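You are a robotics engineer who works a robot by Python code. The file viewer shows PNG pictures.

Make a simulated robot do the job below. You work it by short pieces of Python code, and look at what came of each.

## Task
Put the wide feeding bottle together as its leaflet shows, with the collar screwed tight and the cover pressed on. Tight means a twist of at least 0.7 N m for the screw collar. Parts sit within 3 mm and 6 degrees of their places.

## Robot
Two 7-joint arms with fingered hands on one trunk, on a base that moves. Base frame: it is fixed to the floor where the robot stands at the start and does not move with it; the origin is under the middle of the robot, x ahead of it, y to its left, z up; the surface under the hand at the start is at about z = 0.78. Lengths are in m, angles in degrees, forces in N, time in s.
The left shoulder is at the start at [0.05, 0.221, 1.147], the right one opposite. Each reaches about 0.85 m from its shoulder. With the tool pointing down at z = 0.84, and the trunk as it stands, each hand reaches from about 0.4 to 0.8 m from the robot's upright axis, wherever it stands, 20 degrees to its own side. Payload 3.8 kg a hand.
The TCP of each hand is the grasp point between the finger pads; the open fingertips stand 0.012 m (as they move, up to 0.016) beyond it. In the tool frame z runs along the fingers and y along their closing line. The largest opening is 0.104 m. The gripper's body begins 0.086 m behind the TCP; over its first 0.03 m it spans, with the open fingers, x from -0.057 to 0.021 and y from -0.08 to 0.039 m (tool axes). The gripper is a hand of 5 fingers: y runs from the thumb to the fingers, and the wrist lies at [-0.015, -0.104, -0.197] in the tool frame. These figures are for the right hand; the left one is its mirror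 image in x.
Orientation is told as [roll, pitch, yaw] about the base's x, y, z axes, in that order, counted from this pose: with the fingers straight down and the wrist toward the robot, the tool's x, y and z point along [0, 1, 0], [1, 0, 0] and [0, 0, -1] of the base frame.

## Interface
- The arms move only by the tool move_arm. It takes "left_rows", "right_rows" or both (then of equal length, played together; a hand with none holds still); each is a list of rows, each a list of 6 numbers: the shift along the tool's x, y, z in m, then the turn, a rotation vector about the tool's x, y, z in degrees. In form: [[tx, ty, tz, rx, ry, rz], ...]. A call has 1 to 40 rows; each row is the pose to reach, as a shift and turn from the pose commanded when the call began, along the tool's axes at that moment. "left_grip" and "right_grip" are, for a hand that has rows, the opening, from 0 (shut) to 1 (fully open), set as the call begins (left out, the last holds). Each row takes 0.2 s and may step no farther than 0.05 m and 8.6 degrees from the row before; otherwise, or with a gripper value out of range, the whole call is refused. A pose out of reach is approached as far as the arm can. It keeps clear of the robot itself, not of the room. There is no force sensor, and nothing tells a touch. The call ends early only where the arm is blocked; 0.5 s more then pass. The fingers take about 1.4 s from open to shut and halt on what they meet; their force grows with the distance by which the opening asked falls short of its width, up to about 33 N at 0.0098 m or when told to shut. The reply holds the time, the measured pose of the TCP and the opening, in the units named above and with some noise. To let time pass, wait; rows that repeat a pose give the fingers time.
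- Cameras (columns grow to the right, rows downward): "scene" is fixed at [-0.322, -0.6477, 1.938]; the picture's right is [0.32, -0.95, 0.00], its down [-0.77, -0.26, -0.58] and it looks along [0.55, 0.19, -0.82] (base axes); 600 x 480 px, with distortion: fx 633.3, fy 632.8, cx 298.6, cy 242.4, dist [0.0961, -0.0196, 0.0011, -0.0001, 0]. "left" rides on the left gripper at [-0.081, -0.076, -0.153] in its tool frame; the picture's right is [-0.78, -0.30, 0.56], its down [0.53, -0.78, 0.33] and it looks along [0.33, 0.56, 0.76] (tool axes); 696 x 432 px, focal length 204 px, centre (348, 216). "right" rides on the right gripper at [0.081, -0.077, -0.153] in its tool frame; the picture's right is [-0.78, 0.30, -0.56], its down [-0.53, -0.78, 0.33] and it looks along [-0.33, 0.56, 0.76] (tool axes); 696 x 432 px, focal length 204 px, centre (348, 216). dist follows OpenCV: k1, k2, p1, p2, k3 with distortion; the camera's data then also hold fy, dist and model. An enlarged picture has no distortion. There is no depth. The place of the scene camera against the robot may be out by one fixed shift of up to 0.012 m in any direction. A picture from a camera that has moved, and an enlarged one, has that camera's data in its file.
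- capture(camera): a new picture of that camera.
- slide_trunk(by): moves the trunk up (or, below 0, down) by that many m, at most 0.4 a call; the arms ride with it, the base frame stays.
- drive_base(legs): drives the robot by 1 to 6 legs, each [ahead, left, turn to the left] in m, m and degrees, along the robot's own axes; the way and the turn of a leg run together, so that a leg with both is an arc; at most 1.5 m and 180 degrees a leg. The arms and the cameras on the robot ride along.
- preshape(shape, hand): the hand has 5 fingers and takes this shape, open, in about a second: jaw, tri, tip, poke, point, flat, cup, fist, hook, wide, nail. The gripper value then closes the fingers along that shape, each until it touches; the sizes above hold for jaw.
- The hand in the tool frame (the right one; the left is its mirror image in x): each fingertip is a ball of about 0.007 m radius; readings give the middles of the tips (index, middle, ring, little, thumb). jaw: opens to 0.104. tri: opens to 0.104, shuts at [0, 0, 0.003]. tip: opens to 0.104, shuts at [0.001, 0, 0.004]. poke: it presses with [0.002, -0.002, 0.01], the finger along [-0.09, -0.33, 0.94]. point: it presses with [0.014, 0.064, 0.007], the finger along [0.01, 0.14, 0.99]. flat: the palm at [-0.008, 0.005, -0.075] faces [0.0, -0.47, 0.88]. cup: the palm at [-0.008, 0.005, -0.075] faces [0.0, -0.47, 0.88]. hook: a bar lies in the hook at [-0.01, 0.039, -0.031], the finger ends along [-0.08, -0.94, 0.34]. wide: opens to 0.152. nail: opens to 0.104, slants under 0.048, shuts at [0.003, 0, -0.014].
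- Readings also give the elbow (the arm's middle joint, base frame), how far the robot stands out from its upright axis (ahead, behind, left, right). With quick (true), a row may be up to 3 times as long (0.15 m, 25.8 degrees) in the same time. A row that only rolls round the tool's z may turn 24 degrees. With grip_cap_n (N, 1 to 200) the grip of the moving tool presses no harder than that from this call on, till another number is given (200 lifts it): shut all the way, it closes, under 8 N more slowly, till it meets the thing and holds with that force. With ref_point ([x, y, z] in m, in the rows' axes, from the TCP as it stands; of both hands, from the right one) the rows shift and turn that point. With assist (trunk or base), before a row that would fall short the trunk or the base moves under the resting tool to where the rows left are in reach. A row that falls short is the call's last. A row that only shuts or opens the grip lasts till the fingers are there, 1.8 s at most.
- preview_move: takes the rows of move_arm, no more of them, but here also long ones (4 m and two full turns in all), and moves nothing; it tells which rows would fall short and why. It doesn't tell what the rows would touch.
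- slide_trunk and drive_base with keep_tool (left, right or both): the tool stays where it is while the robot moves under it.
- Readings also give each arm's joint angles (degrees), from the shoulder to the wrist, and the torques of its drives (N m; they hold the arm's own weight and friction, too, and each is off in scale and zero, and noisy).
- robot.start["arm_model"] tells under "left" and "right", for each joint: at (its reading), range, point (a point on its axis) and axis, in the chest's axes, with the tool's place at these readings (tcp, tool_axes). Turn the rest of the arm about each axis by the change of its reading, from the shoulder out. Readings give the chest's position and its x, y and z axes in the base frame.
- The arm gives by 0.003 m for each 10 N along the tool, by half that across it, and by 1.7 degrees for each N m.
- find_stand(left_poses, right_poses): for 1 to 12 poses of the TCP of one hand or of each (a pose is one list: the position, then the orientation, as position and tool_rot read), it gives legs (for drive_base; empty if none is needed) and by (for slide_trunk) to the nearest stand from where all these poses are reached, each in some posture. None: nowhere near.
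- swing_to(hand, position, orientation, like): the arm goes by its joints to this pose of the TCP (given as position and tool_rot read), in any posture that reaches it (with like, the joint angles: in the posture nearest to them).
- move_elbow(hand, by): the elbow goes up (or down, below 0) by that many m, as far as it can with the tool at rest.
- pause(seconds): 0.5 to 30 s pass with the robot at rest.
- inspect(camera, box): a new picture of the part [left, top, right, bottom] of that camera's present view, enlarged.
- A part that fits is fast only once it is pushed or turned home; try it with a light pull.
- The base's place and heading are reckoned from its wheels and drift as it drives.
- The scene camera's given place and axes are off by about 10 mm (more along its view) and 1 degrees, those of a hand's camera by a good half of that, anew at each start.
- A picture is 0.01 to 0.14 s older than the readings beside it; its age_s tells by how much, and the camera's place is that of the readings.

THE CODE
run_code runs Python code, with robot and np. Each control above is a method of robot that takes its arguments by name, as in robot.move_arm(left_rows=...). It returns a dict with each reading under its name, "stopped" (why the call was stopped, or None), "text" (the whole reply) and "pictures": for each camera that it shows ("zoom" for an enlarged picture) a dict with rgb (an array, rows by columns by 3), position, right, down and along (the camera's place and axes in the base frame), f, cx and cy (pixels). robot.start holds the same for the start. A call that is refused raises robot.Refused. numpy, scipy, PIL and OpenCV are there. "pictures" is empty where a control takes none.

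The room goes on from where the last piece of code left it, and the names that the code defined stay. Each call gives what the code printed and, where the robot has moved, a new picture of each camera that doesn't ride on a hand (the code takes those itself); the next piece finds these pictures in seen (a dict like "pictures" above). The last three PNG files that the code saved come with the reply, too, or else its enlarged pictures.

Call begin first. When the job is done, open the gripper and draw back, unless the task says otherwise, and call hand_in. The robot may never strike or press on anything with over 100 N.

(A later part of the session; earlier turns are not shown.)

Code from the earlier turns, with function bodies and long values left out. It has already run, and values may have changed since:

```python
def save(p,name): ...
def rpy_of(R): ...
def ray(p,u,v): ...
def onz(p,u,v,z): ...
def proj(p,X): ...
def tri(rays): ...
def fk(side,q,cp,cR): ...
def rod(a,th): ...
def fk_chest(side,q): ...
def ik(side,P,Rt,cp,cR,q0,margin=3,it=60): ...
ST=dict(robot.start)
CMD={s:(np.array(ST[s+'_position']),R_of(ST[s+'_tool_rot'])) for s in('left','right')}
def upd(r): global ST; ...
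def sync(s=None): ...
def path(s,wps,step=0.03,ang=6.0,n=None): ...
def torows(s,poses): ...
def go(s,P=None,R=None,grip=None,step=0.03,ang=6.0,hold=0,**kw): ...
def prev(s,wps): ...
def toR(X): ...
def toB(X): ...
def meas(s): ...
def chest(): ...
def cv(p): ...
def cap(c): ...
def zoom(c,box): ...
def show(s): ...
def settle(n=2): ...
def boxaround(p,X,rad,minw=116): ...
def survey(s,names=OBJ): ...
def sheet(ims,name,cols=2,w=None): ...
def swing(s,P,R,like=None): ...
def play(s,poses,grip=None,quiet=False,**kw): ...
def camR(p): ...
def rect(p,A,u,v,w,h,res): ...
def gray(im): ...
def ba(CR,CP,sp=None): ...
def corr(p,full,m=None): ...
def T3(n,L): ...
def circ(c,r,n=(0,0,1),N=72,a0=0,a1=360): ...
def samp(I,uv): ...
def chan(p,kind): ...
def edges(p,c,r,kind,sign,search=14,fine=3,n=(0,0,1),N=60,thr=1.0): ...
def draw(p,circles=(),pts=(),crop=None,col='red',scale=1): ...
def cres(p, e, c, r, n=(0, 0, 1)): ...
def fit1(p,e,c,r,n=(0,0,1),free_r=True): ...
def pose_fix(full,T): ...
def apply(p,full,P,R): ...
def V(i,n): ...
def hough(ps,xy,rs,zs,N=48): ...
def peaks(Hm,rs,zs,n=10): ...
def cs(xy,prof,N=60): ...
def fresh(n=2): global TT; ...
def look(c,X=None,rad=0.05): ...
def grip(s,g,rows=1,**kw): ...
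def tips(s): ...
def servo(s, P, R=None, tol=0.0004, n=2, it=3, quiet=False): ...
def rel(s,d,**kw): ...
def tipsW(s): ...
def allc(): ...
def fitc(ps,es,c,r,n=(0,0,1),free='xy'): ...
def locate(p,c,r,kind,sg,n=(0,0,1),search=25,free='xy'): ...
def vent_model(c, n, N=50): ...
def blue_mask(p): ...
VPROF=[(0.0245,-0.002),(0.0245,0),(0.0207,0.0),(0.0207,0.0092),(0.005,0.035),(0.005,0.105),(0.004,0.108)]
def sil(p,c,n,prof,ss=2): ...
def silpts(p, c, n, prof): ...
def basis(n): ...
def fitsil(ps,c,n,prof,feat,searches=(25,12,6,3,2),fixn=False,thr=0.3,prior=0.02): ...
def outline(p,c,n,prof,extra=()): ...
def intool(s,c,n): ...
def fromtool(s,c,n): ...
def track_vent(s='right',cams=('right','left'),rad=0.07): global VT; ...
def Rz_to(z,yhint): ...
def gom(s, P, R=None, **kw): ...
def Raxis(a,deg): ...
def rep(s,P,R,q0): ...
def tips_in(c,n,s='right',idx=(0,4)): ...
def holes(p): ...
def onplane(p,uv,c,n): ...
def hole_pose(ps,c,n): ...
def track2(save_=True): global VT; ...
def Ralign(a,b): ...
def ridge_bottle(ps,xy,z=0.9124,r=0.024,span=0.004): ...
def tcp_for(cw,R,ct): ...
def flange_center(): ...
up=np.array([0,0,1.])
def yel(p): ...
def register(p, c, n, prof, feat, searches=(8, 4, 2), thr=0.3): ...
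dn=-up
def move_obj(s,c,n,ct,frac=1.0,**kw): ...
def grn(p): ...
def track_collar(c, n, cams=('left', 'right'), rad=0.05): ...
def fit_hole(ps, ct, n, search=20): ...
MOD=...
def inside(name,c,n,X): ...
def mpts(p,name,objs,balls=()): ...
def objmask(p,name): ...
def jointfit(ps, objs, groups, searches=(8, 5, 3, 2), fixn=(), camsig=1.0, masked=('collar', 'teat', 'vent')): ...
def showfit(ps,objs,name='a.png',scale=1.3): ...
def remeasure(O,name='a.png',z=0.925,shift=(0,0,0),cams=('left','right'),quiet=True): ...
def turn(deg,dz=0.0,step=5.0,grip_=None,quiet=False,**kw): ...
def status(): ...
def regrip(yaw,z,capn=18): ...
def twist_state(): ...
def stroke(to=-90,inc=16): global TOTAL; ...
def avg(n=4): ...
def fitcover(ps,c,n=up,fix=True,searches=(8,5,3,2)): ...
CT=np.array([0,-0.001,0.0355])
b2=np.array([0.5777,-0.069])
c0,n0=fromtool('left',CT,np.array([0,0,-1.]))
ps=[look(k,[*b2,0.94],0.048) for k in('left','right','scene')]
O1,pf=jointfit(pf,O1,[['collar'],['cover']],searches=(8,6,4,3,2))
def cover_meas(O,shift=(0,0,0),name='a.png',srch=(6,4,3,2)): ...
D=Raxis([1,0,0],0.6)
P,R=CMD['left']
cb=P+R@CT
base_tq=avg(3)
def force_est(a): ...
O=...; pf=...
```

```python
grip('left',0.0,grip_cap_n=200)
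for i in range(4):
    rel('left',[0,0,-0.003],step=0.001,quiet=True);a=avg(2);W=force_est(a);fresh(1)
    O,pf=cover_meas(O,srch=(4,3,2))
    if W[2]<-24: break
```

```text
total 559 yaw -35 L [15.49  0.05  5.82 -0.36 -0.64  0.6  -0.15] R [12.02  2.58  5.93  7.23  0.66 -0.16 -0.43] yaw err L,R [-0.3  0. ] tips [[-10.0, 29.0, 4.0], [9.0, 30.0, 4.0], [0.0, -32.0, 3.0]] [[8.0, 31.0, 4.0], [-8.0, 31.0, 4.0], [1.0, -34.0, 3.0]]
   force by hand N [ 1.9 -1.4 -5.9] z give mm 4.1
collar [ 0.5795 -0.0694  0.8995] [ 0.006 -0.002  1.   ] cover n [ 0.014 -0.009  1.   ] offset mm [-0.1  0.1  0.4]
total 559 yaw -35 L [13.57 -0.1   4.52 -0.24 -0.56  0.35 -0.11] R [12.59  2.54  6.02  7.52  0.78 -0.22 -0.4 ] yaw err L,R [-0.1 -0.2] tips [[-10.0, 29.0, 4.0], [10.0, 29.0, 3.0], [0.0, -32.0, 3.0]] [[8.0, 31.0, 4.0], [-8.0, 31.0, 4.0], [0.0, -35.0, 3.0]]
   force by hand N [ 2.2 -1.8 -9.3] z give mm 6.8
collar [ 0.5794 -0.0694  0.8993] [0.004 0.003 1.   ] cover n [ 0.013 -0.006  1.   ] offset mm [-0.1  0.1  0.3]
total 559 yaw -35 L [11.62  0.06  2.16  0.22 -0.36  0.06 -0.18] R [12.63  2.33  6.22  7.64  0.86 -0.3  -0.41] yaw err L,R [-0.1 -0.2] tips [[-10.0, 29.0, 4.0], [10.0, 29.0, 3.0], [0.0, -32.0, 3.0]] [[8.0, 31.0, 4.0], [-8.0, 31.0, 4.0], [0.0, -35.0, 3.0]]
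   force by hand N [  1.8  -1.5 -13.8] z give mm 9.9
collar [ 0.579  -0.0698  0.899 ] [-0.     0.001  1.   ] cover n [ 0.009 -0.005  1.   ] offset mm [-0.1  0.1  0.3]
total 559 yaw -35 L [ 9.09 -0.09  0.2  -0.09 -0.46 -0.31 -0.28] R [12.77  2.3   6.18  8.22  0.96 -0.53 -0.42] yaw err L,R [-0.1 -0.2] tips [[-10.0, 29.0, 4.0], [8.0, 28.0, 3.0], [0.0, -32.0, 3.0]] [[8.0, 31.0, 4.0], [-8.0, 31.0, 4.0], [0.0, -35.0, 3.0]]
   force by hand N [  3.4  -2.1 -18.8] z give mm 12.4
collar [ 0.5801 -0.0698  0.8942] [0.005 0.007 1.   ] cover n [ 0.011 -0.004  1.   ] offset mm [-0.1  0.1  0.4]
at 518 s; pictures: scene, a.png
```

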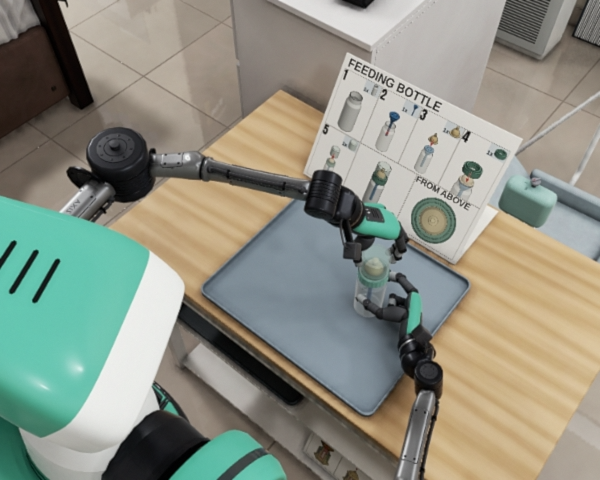

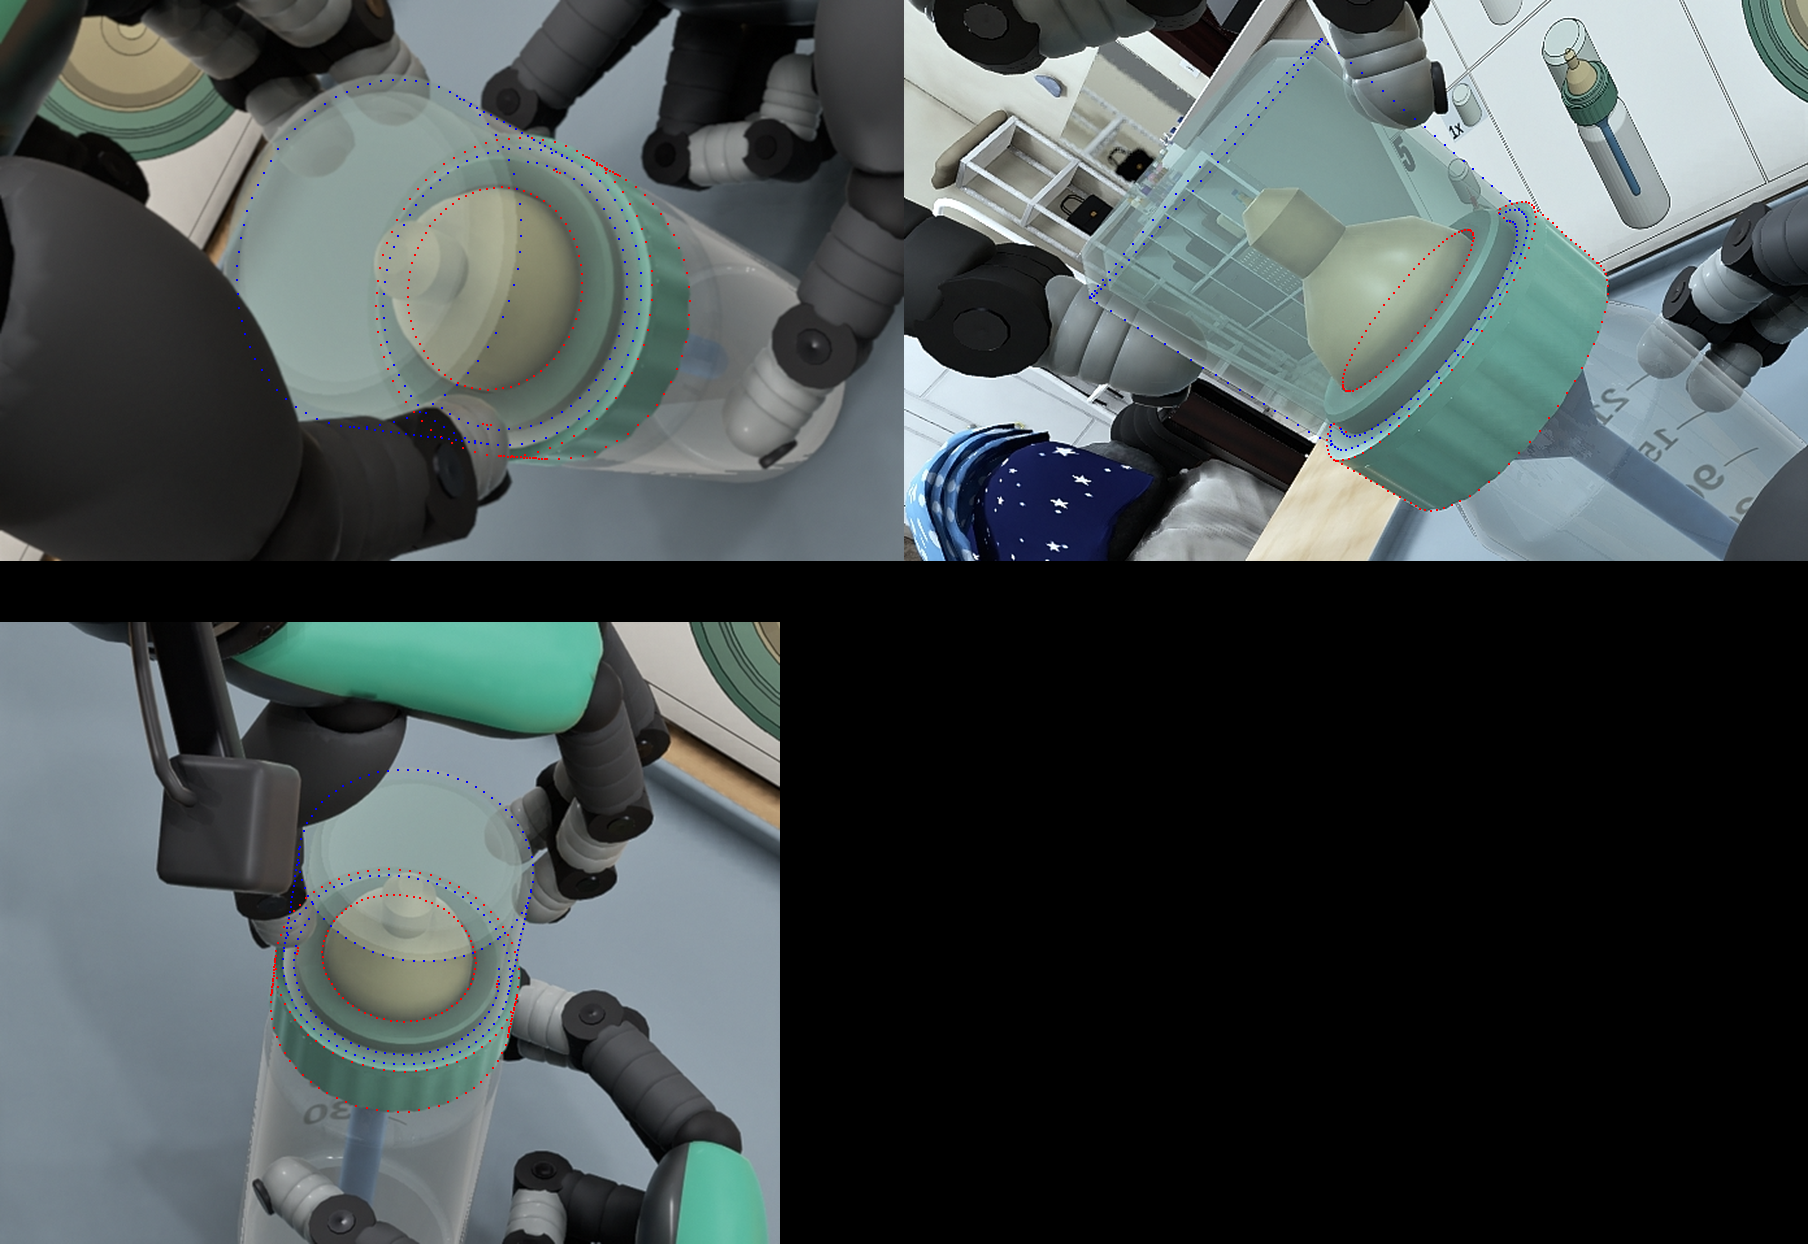

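```python
rel('left',[0,0,0.012],step=0.003,quiet=True);a=avg(2);W=force_est(a)
for i in range(2):
    rel('left',[0,0,0.002],step=0.001,quiet=True);a=avg(3);W=force_est(a);fresh(1)
    O['collar']=(np.array([0.5795,-0.0693,0.9012]),O['collar'][1]);O['cover']=(O['collar'][0]+[0,0,0.0192],O['cover'][1])
    O,pf=cover_meas(O,srch=(6,4,3,2))
```

```text
total 559 yaw -35 L [17.14  0.68  7.47 -0.3  -0.67  0.82 -0.04] R [11.92  2.94  5.98  6.52  0.56  0.06 -0.47] yaw err L,R [-0.3  0. ] tips [[-10.0, 29.0, 4.0], [9.0, 29.0, 3.0], [-0.0, -32.0, 3.0]] [[9.0, 31.0, 5.0], [-10.0, 31.0, 4.0], [-0.0, -36.0, 3.0]]
   force by hand N [ 1.  -0.4 -2.1] z give mm 0.4
total 559 yaw -35 L [18.65  0.55  8.55 -0.73 -0.76  1.09 -0.13] R [11.58  3.09  5.95  6.12  0.43  0.1  -0.47] yaw err L,R [-0.27 -0.07] tips [[-10.0, 29.0, 4.0], [9.0, 29.0, 3.0], [-0.0, -32.0, 3.0]] [[10.0, 31.0, 4.0], [-9.0, 31.0, 3.0], [2.0, -36.0, 3.0]]
   force by hand N [ 1.6 -0.6  0.5] z give mm -1.3
collar [ 0.5797 -0.0699  0.8983] [0.008 0.001 1.   ] cover n [ 0.014 -0.009  1.   ] offset mm [-0.1  0.1  0.4]
total 559 yaw -35 L [20.38  0.53 10.02 -0.3  -0.82  1.28 -0.07] R [10.07  3.5   5.13  4.88  0.02  0.15 -0.59] yaw err L,R [-0.2  0. ] tips [[-10.0, 29.0, 4.0], [9.0, 29.0, 3.0], [-0.0, -32.0, 3.0]] [[9.0, 31.0, 4.0], [-9.0, 30.0, 4.0], [2.0, -36.0, 3.0]]
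   force by hand N [ 0.2 -0.3  4.1] z give mm -0.6
collar [ 0.5799 -0.0688  0.9002] [ 0.007 -0.     1.   ] cover n [ 0.012 -0.007  1.   ] offset mm [-0.   0.1  0.4]
at 526 s; pictures: scene, a.png
```

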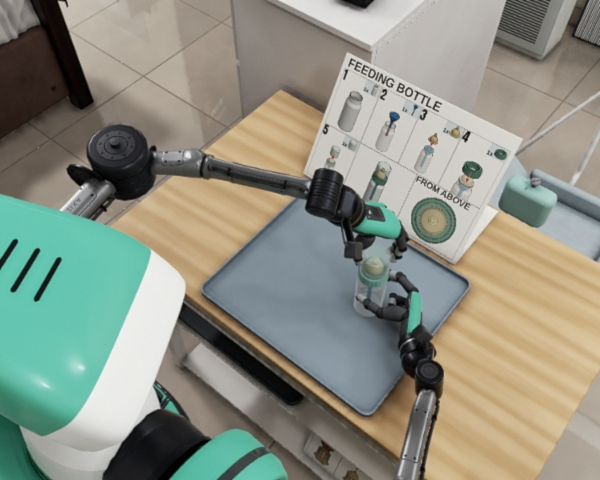

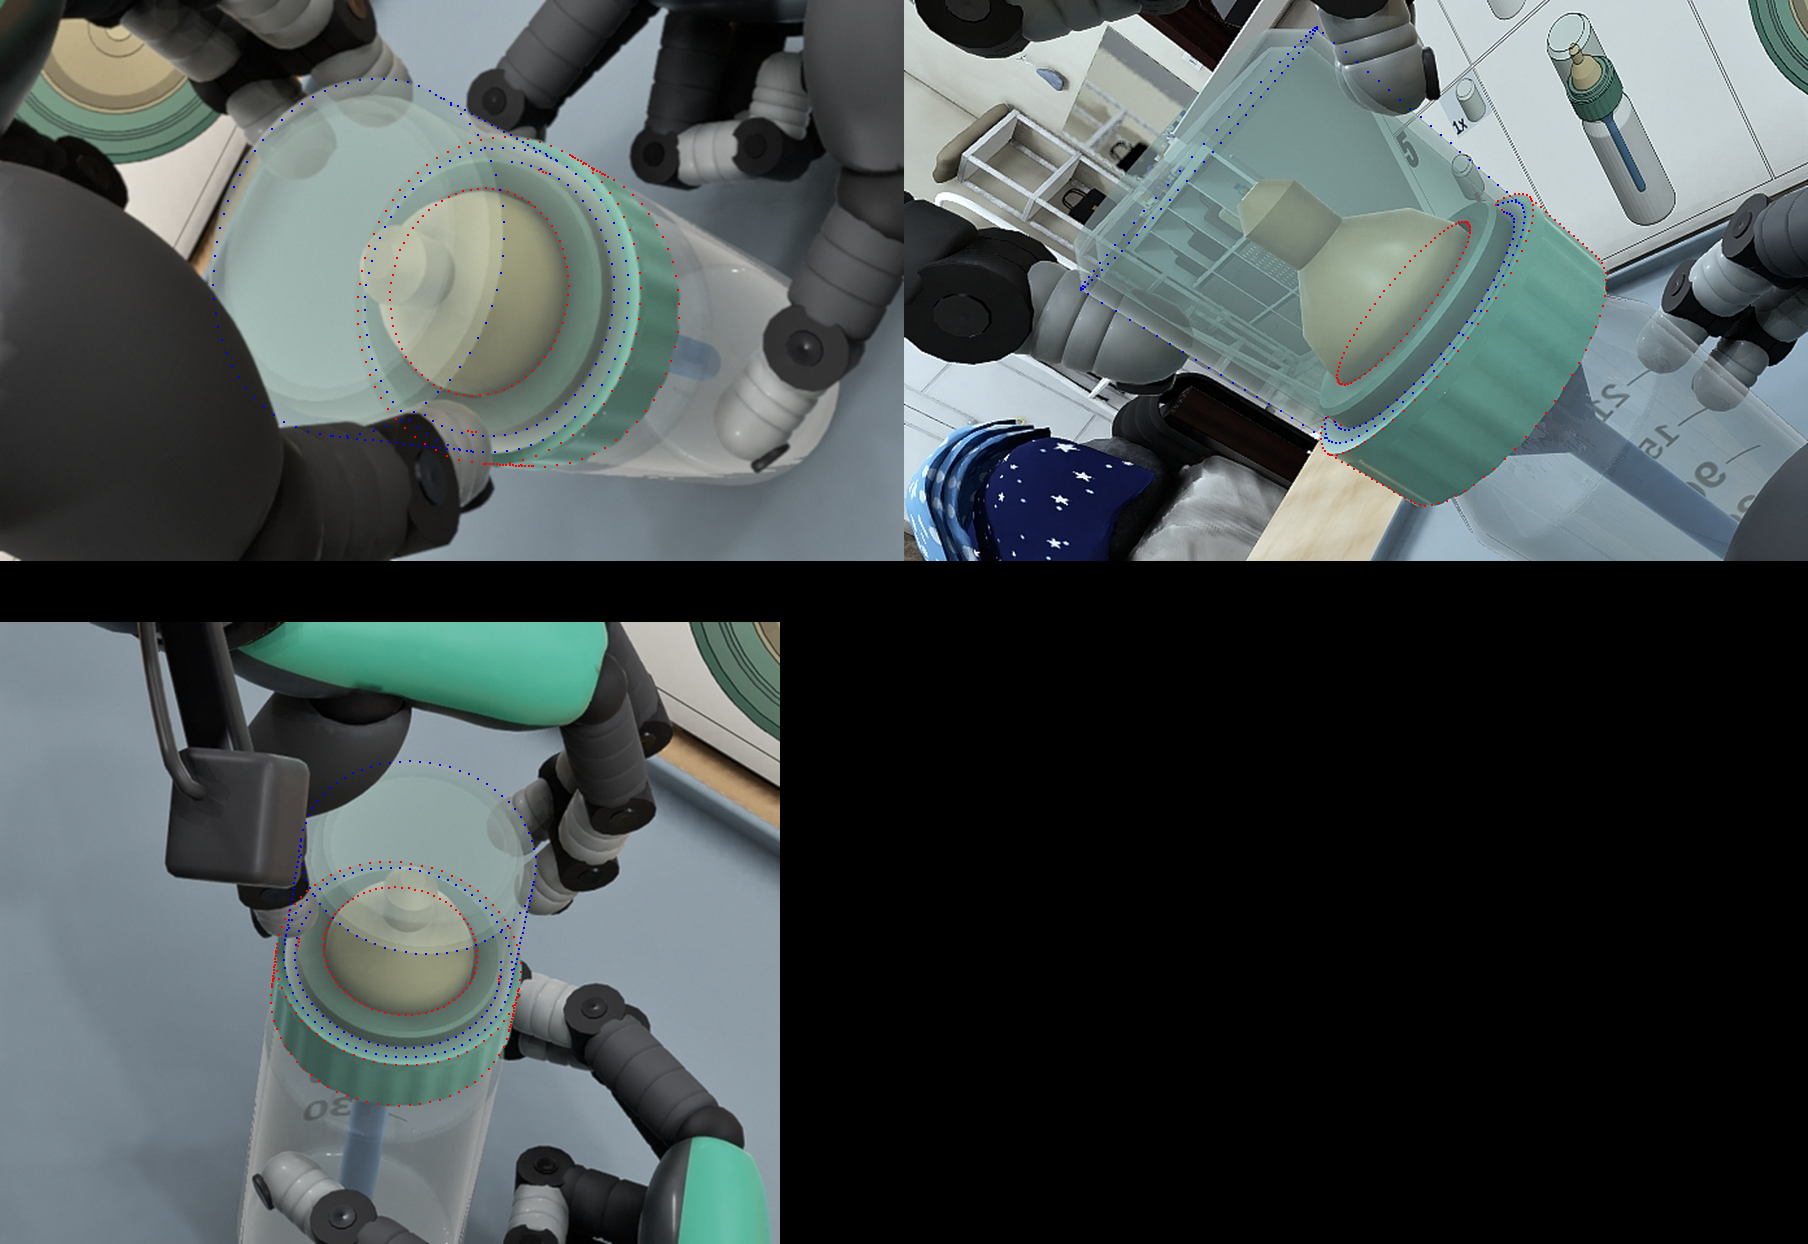

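```python
rel('left',[0,0,-0.017],step=0.002,quiet=True);a=avg(2);W=force_est(a)
rel('left',[0,0,0.013],step=0.003,quiet=True);a=avg(1);W=force_est(a)
grip('left',0.0,grip_cap_n=8);grip('left',0.8)
rel('left',[0,0,0.06],step=0.015)
go('left',[0.52,0.14,1.0],[-45,0,-10],grip=1.0);fresh(2)
a=avg(2)
ps=[look(k,[*b2,0.88],0.11) for k in('left','right','scene')]
sheet([p['rgb'] for p in ps],'a.png')
```

```text
total 559 yaw -35 L [ 9.41 -0.09  0.32 -0.22 -0.52 -0.4  -0.32] R [11.58  2.84  5.68  7.4   0.64 -0.55 -0.43] yaw err L,R [-0.2 -0.1] tips [[-10.0, 29.0, 4.0], [9.0, 28.0, 4.0], [0.0, -34.0, 3.0]] [[9.0, 32.0, 4.0], [-9.0, 31.0, 5.0], [0.0, -36.0, 3.0]]
   force by hand N [  3.5  -1.8 -18.3] z give mm 11.8
total 559 yaw -35 L [17.36  1.35  7.43 -0.48 -1.02  0.8  -0.07] R [11.24  2.87  5.66  5.71  0.31 -0.07 -0.54] yaw err L,R [-0.2  0.1] tips [[-10.0, 29.0, 4.0], [10.0, 29.0, 3.0], [-0.0, -32.0, 3.0]] [[9.0, 32.0, 4.0], [-9.0, 31.0, 5.0], [-0.0, -37.0, 2.0]]
   force by hand N [ 1.8  0.1 -2. ] z give mm 0.1
left t 534.3 p [ 0.5801 -0.0695  1.0167] rpy [  0.6   0.4 -35.2] open 0.0831 err mm [-0.1 -0.8  1.2] deg [ 0.1 -0.  -0.2] q [108.7, 17.3, -91.7, 80.9, 80.2, -61.5, 32.8] elb [0.33 0.28 1.19] 
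left t 536.6 p [0.52   0.1386 1.001 ] rpy [-45.1   0.1  -9.8] open 0.1037 err mm [ 0.  -1.4  1. ] deg [-0.1  0.1  0.2] q [89.2, 71.2, -81.6, 110.6, 106.2, -37.3, 35.8] elb [0.17 0.49 1.13] 
total 559 yaw -10 L [12.34  1.36  8.2   0.6  -0.08  1.21 -0.16] R [12.43  2.96  6.61  6.56  0.65  0.3  -0.42] yaw err L,R [0.1 0.1] tips [[-9.0, 59.0, 4.0], [8.0, 59.0, 4.0], [-0.0, -59.0, 2.0]] [[10.0, 31.0, 4.0], [-8.0, 31.0, 4.0], [-0.0, -37.0, 2.0]]
at 539 s; pictures: scene, a.png
```

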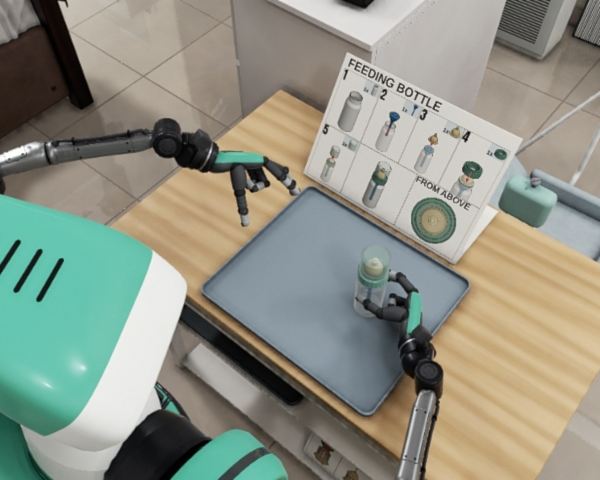

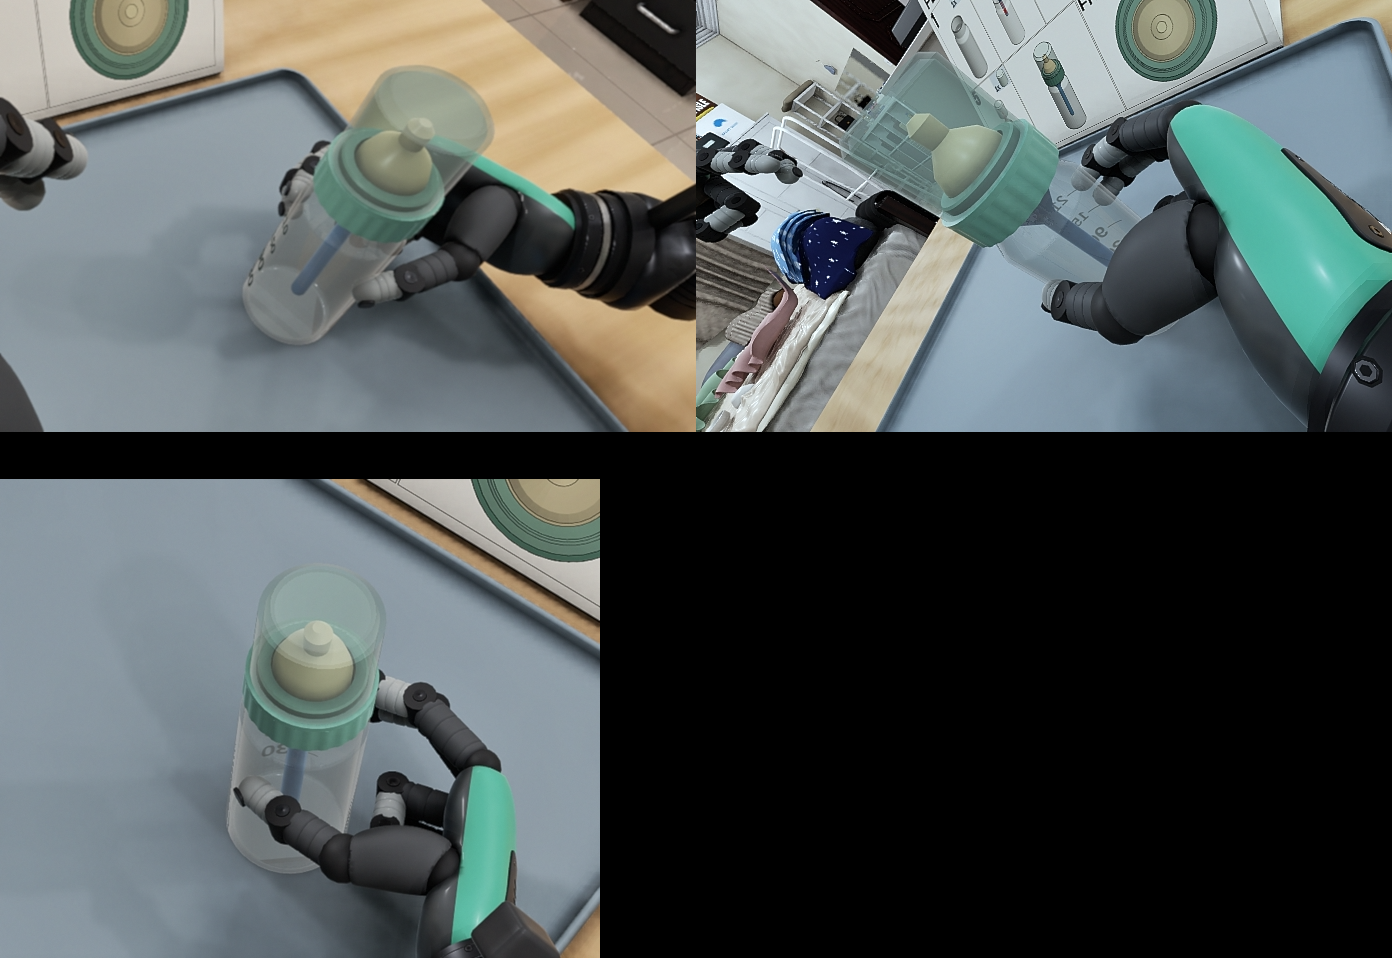

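```python
grip('right',0.0,grip_cap_n=6);grip('right',0.62);grip('right',1.0)
rel('right',[0,-0.085,0.005],step=0.012);fresh(3)
c_=np.array([0.5785,-0.069,0.9014])
ps=[look(k,[*c_[:2],0.925],0.06) for k in('left','right','scene')]
O1,pf=jointfit(ps,dict(collar=(c_,up)),[['collar']],searches=(14,10,6,3),camsig=0.7)
kc,kn=O1['collar'];O1['cover']=(kc+0.019*kn,kn);O1['teat']=(kc+0.0135*kn,kn)
O1,pf=jointfit(pf,O1,[['collar'],['cover'],['teat']],searches=(5,4,3,2),masked=('collar',));showfit(pf,O1)
kc,kn=O1['collar'];print('cover-collar',((O1['cover'][0]-kc-0.0187*kn)*1000).round(1),'teat-collar',((O1['teat'][0]-kc-0.0135*kn)*1000).round(1))
sheet([outline(look(k,[*c_[:2],0.875],0.11),np.array([*kc[:2],0.9132]),dn,VPROF,cs(kc[:2],[(0.0295,0.788)])) for k in('left','right')],'b.png')
```

```text
right t 547.9 p [ 0.5797 -0.1566  0.8601] rpy [80.1 -0.1  0.1] open 0.0982 err mm [-0.5 -0.1 -0.1] deg [ 0.1 -0.1  0.1] q [27.7, 38.7, -23.9, 78.1, 126.4, -41.9, -4.9] elb [ 0.15 -0.39  0.93] 
collar [ 0.5768 -0.0687  0.9014] [0.0012 0.0013 1.    ]
res 0.09 cam shifts [[0.4, -0.9, 0.4], [0.1, 1.4, -0.6], [-0.5, -0.0, 0.1]]
collar [ 0.577  -0.0685  0.9011] [0.0008 0.0022 1.    ]
cover [ 0.577  -0.0685  0.9202] [0.0016 0.0031 1.    ]
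teat [ 0.5765 -0.0686  0.9147] [-0.0026  0.0019  1.    ]
res 0.08 cam shifts [[0.1, 0.5, -0.1], [-0.0, -0.6, -0.0], [-0.0, 0.1, 0.1]]
cover-collar [-0.  -0.1  0.4] teat-collar [-0.6 -0.1  0.1]
at 549 s; pictures: scene, a.png, b.png
```

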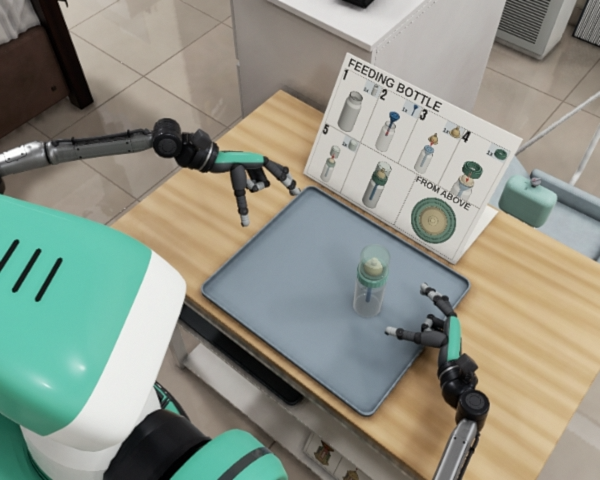

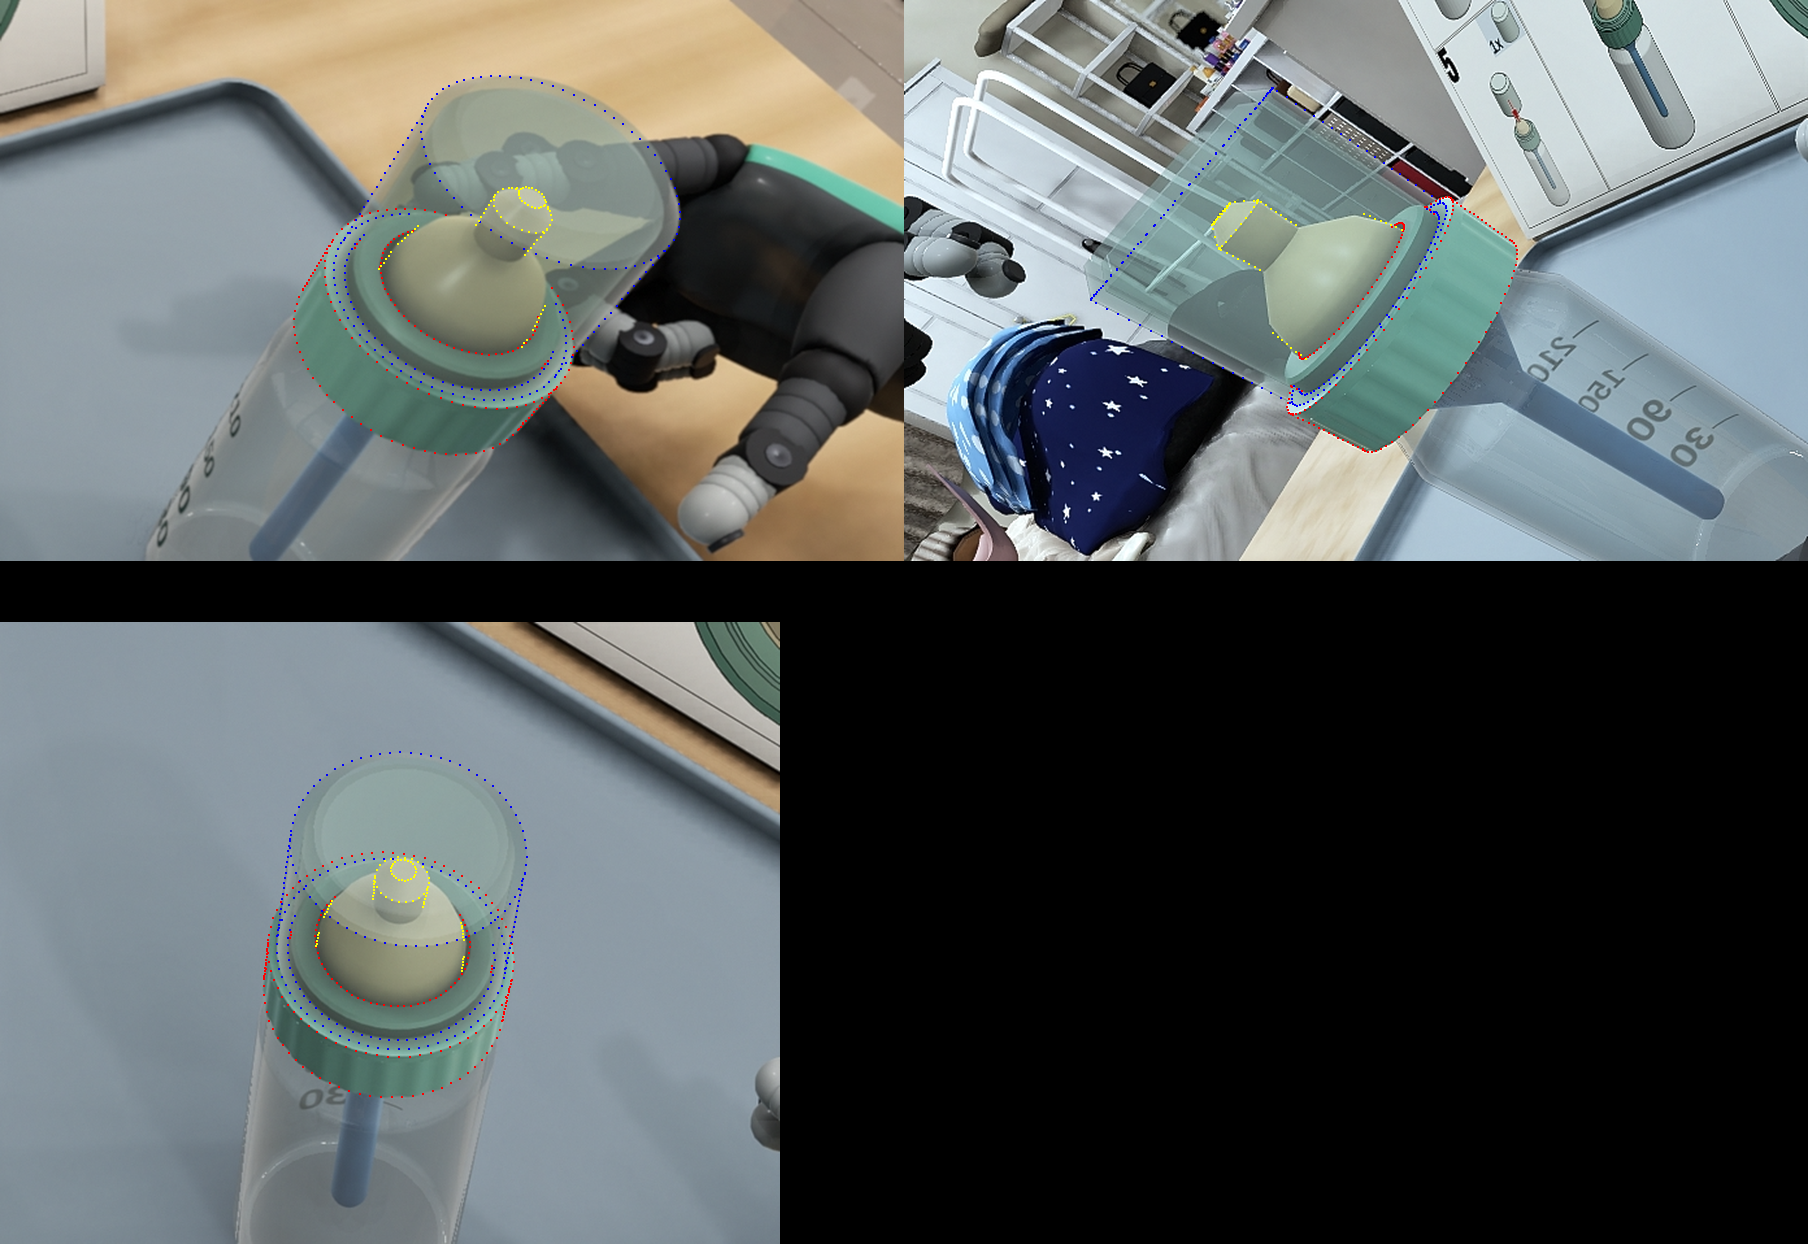

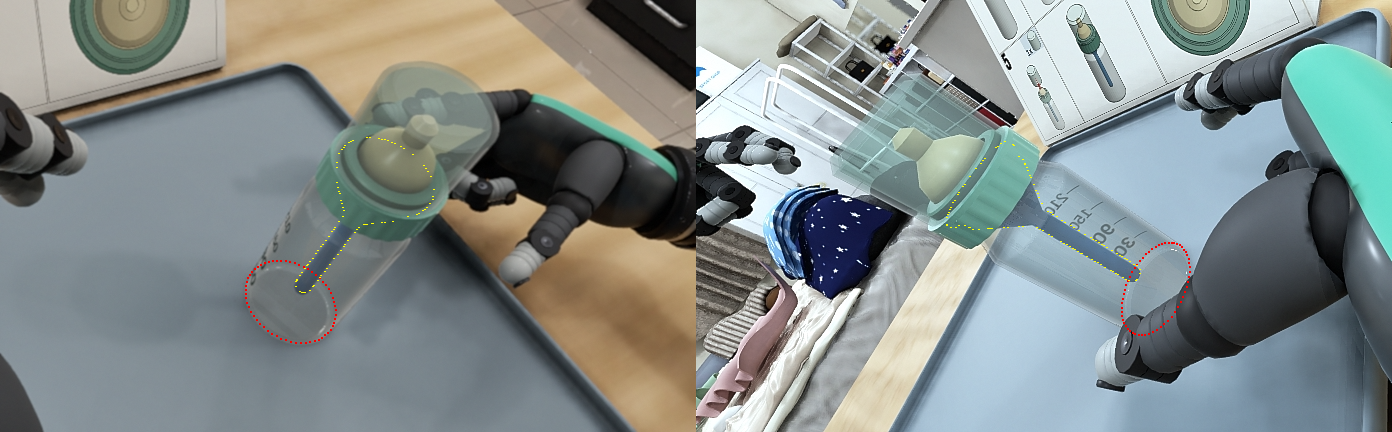

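```python
go('right',[0.55,-0.24,0.93],[75,0,0])
go('right',[0.50,-0.32,1.0],[55,0,5])
go('left',[0.50,0.25,1.02],[-45,0,-10])
upd(robot.pause(seconds=3));fresh(1)
save(look('scene',[0.57,-0.03,0.85],0.2),'a.png')
```

```text
right t 550.8 p [ 0.5505 -0.2416  0.9299] rpy [74.9  0.2 -0. ] open 0.0982 err mm [ 0.5 -1.6 -0.1] deg [-0.1  0.2  0. ] q [22.3, 55.9, -16.5, 88.8, 130.4, -45.1, 2.6] elb [ 0.12 -0.46  0.98] 
right t 552.1 p [ 0.5006 -0.3224  1.0012] rpy [55.  -0.3  4.8] open 0.098 err mm [ 0.6 -2.4  1.2] deg [ 0.  -0.3 -0.2] q [11.5, 80.6, -2.2, 95.9, 134.0, -52.8, 2.6] elb [ 0.08 -0.51  1.1 ] 
left t 553.4 p [0.4983 0.2511 1.0212] rpy [-45.3   0.   -9.9] open 0.1037 err mm [-1.7  1.1  1.2] deg [-0.3  0.1  0.1] q [85.1, 84.4, -74.8, 106.2, 125.5, -47.0, 13.6] elb [0.11 0.51 1.14]
at 557 s; pictures: scene, a.png
```

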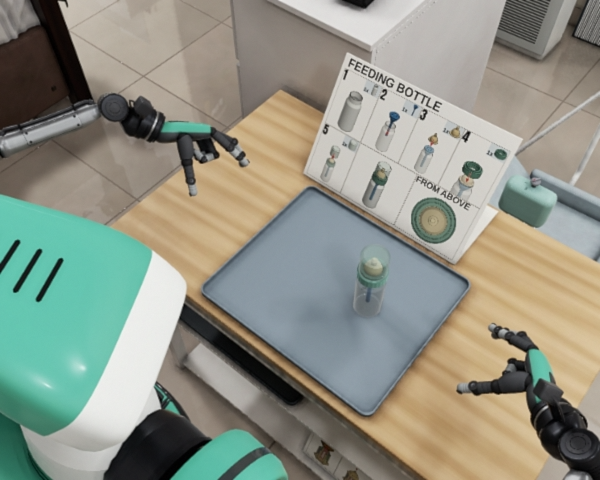

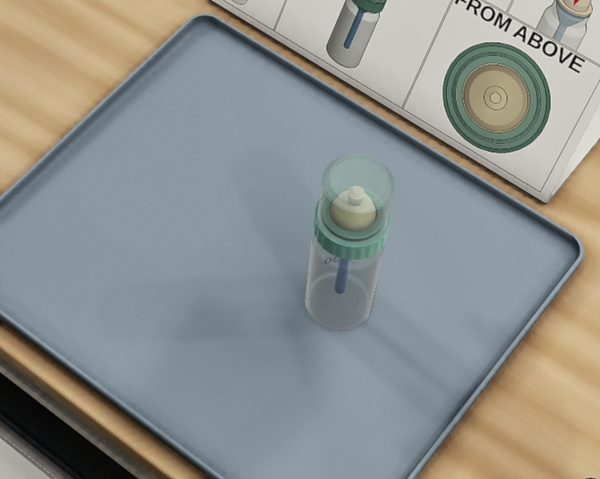

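Request:
hand_in()

```text
Handed in.
```

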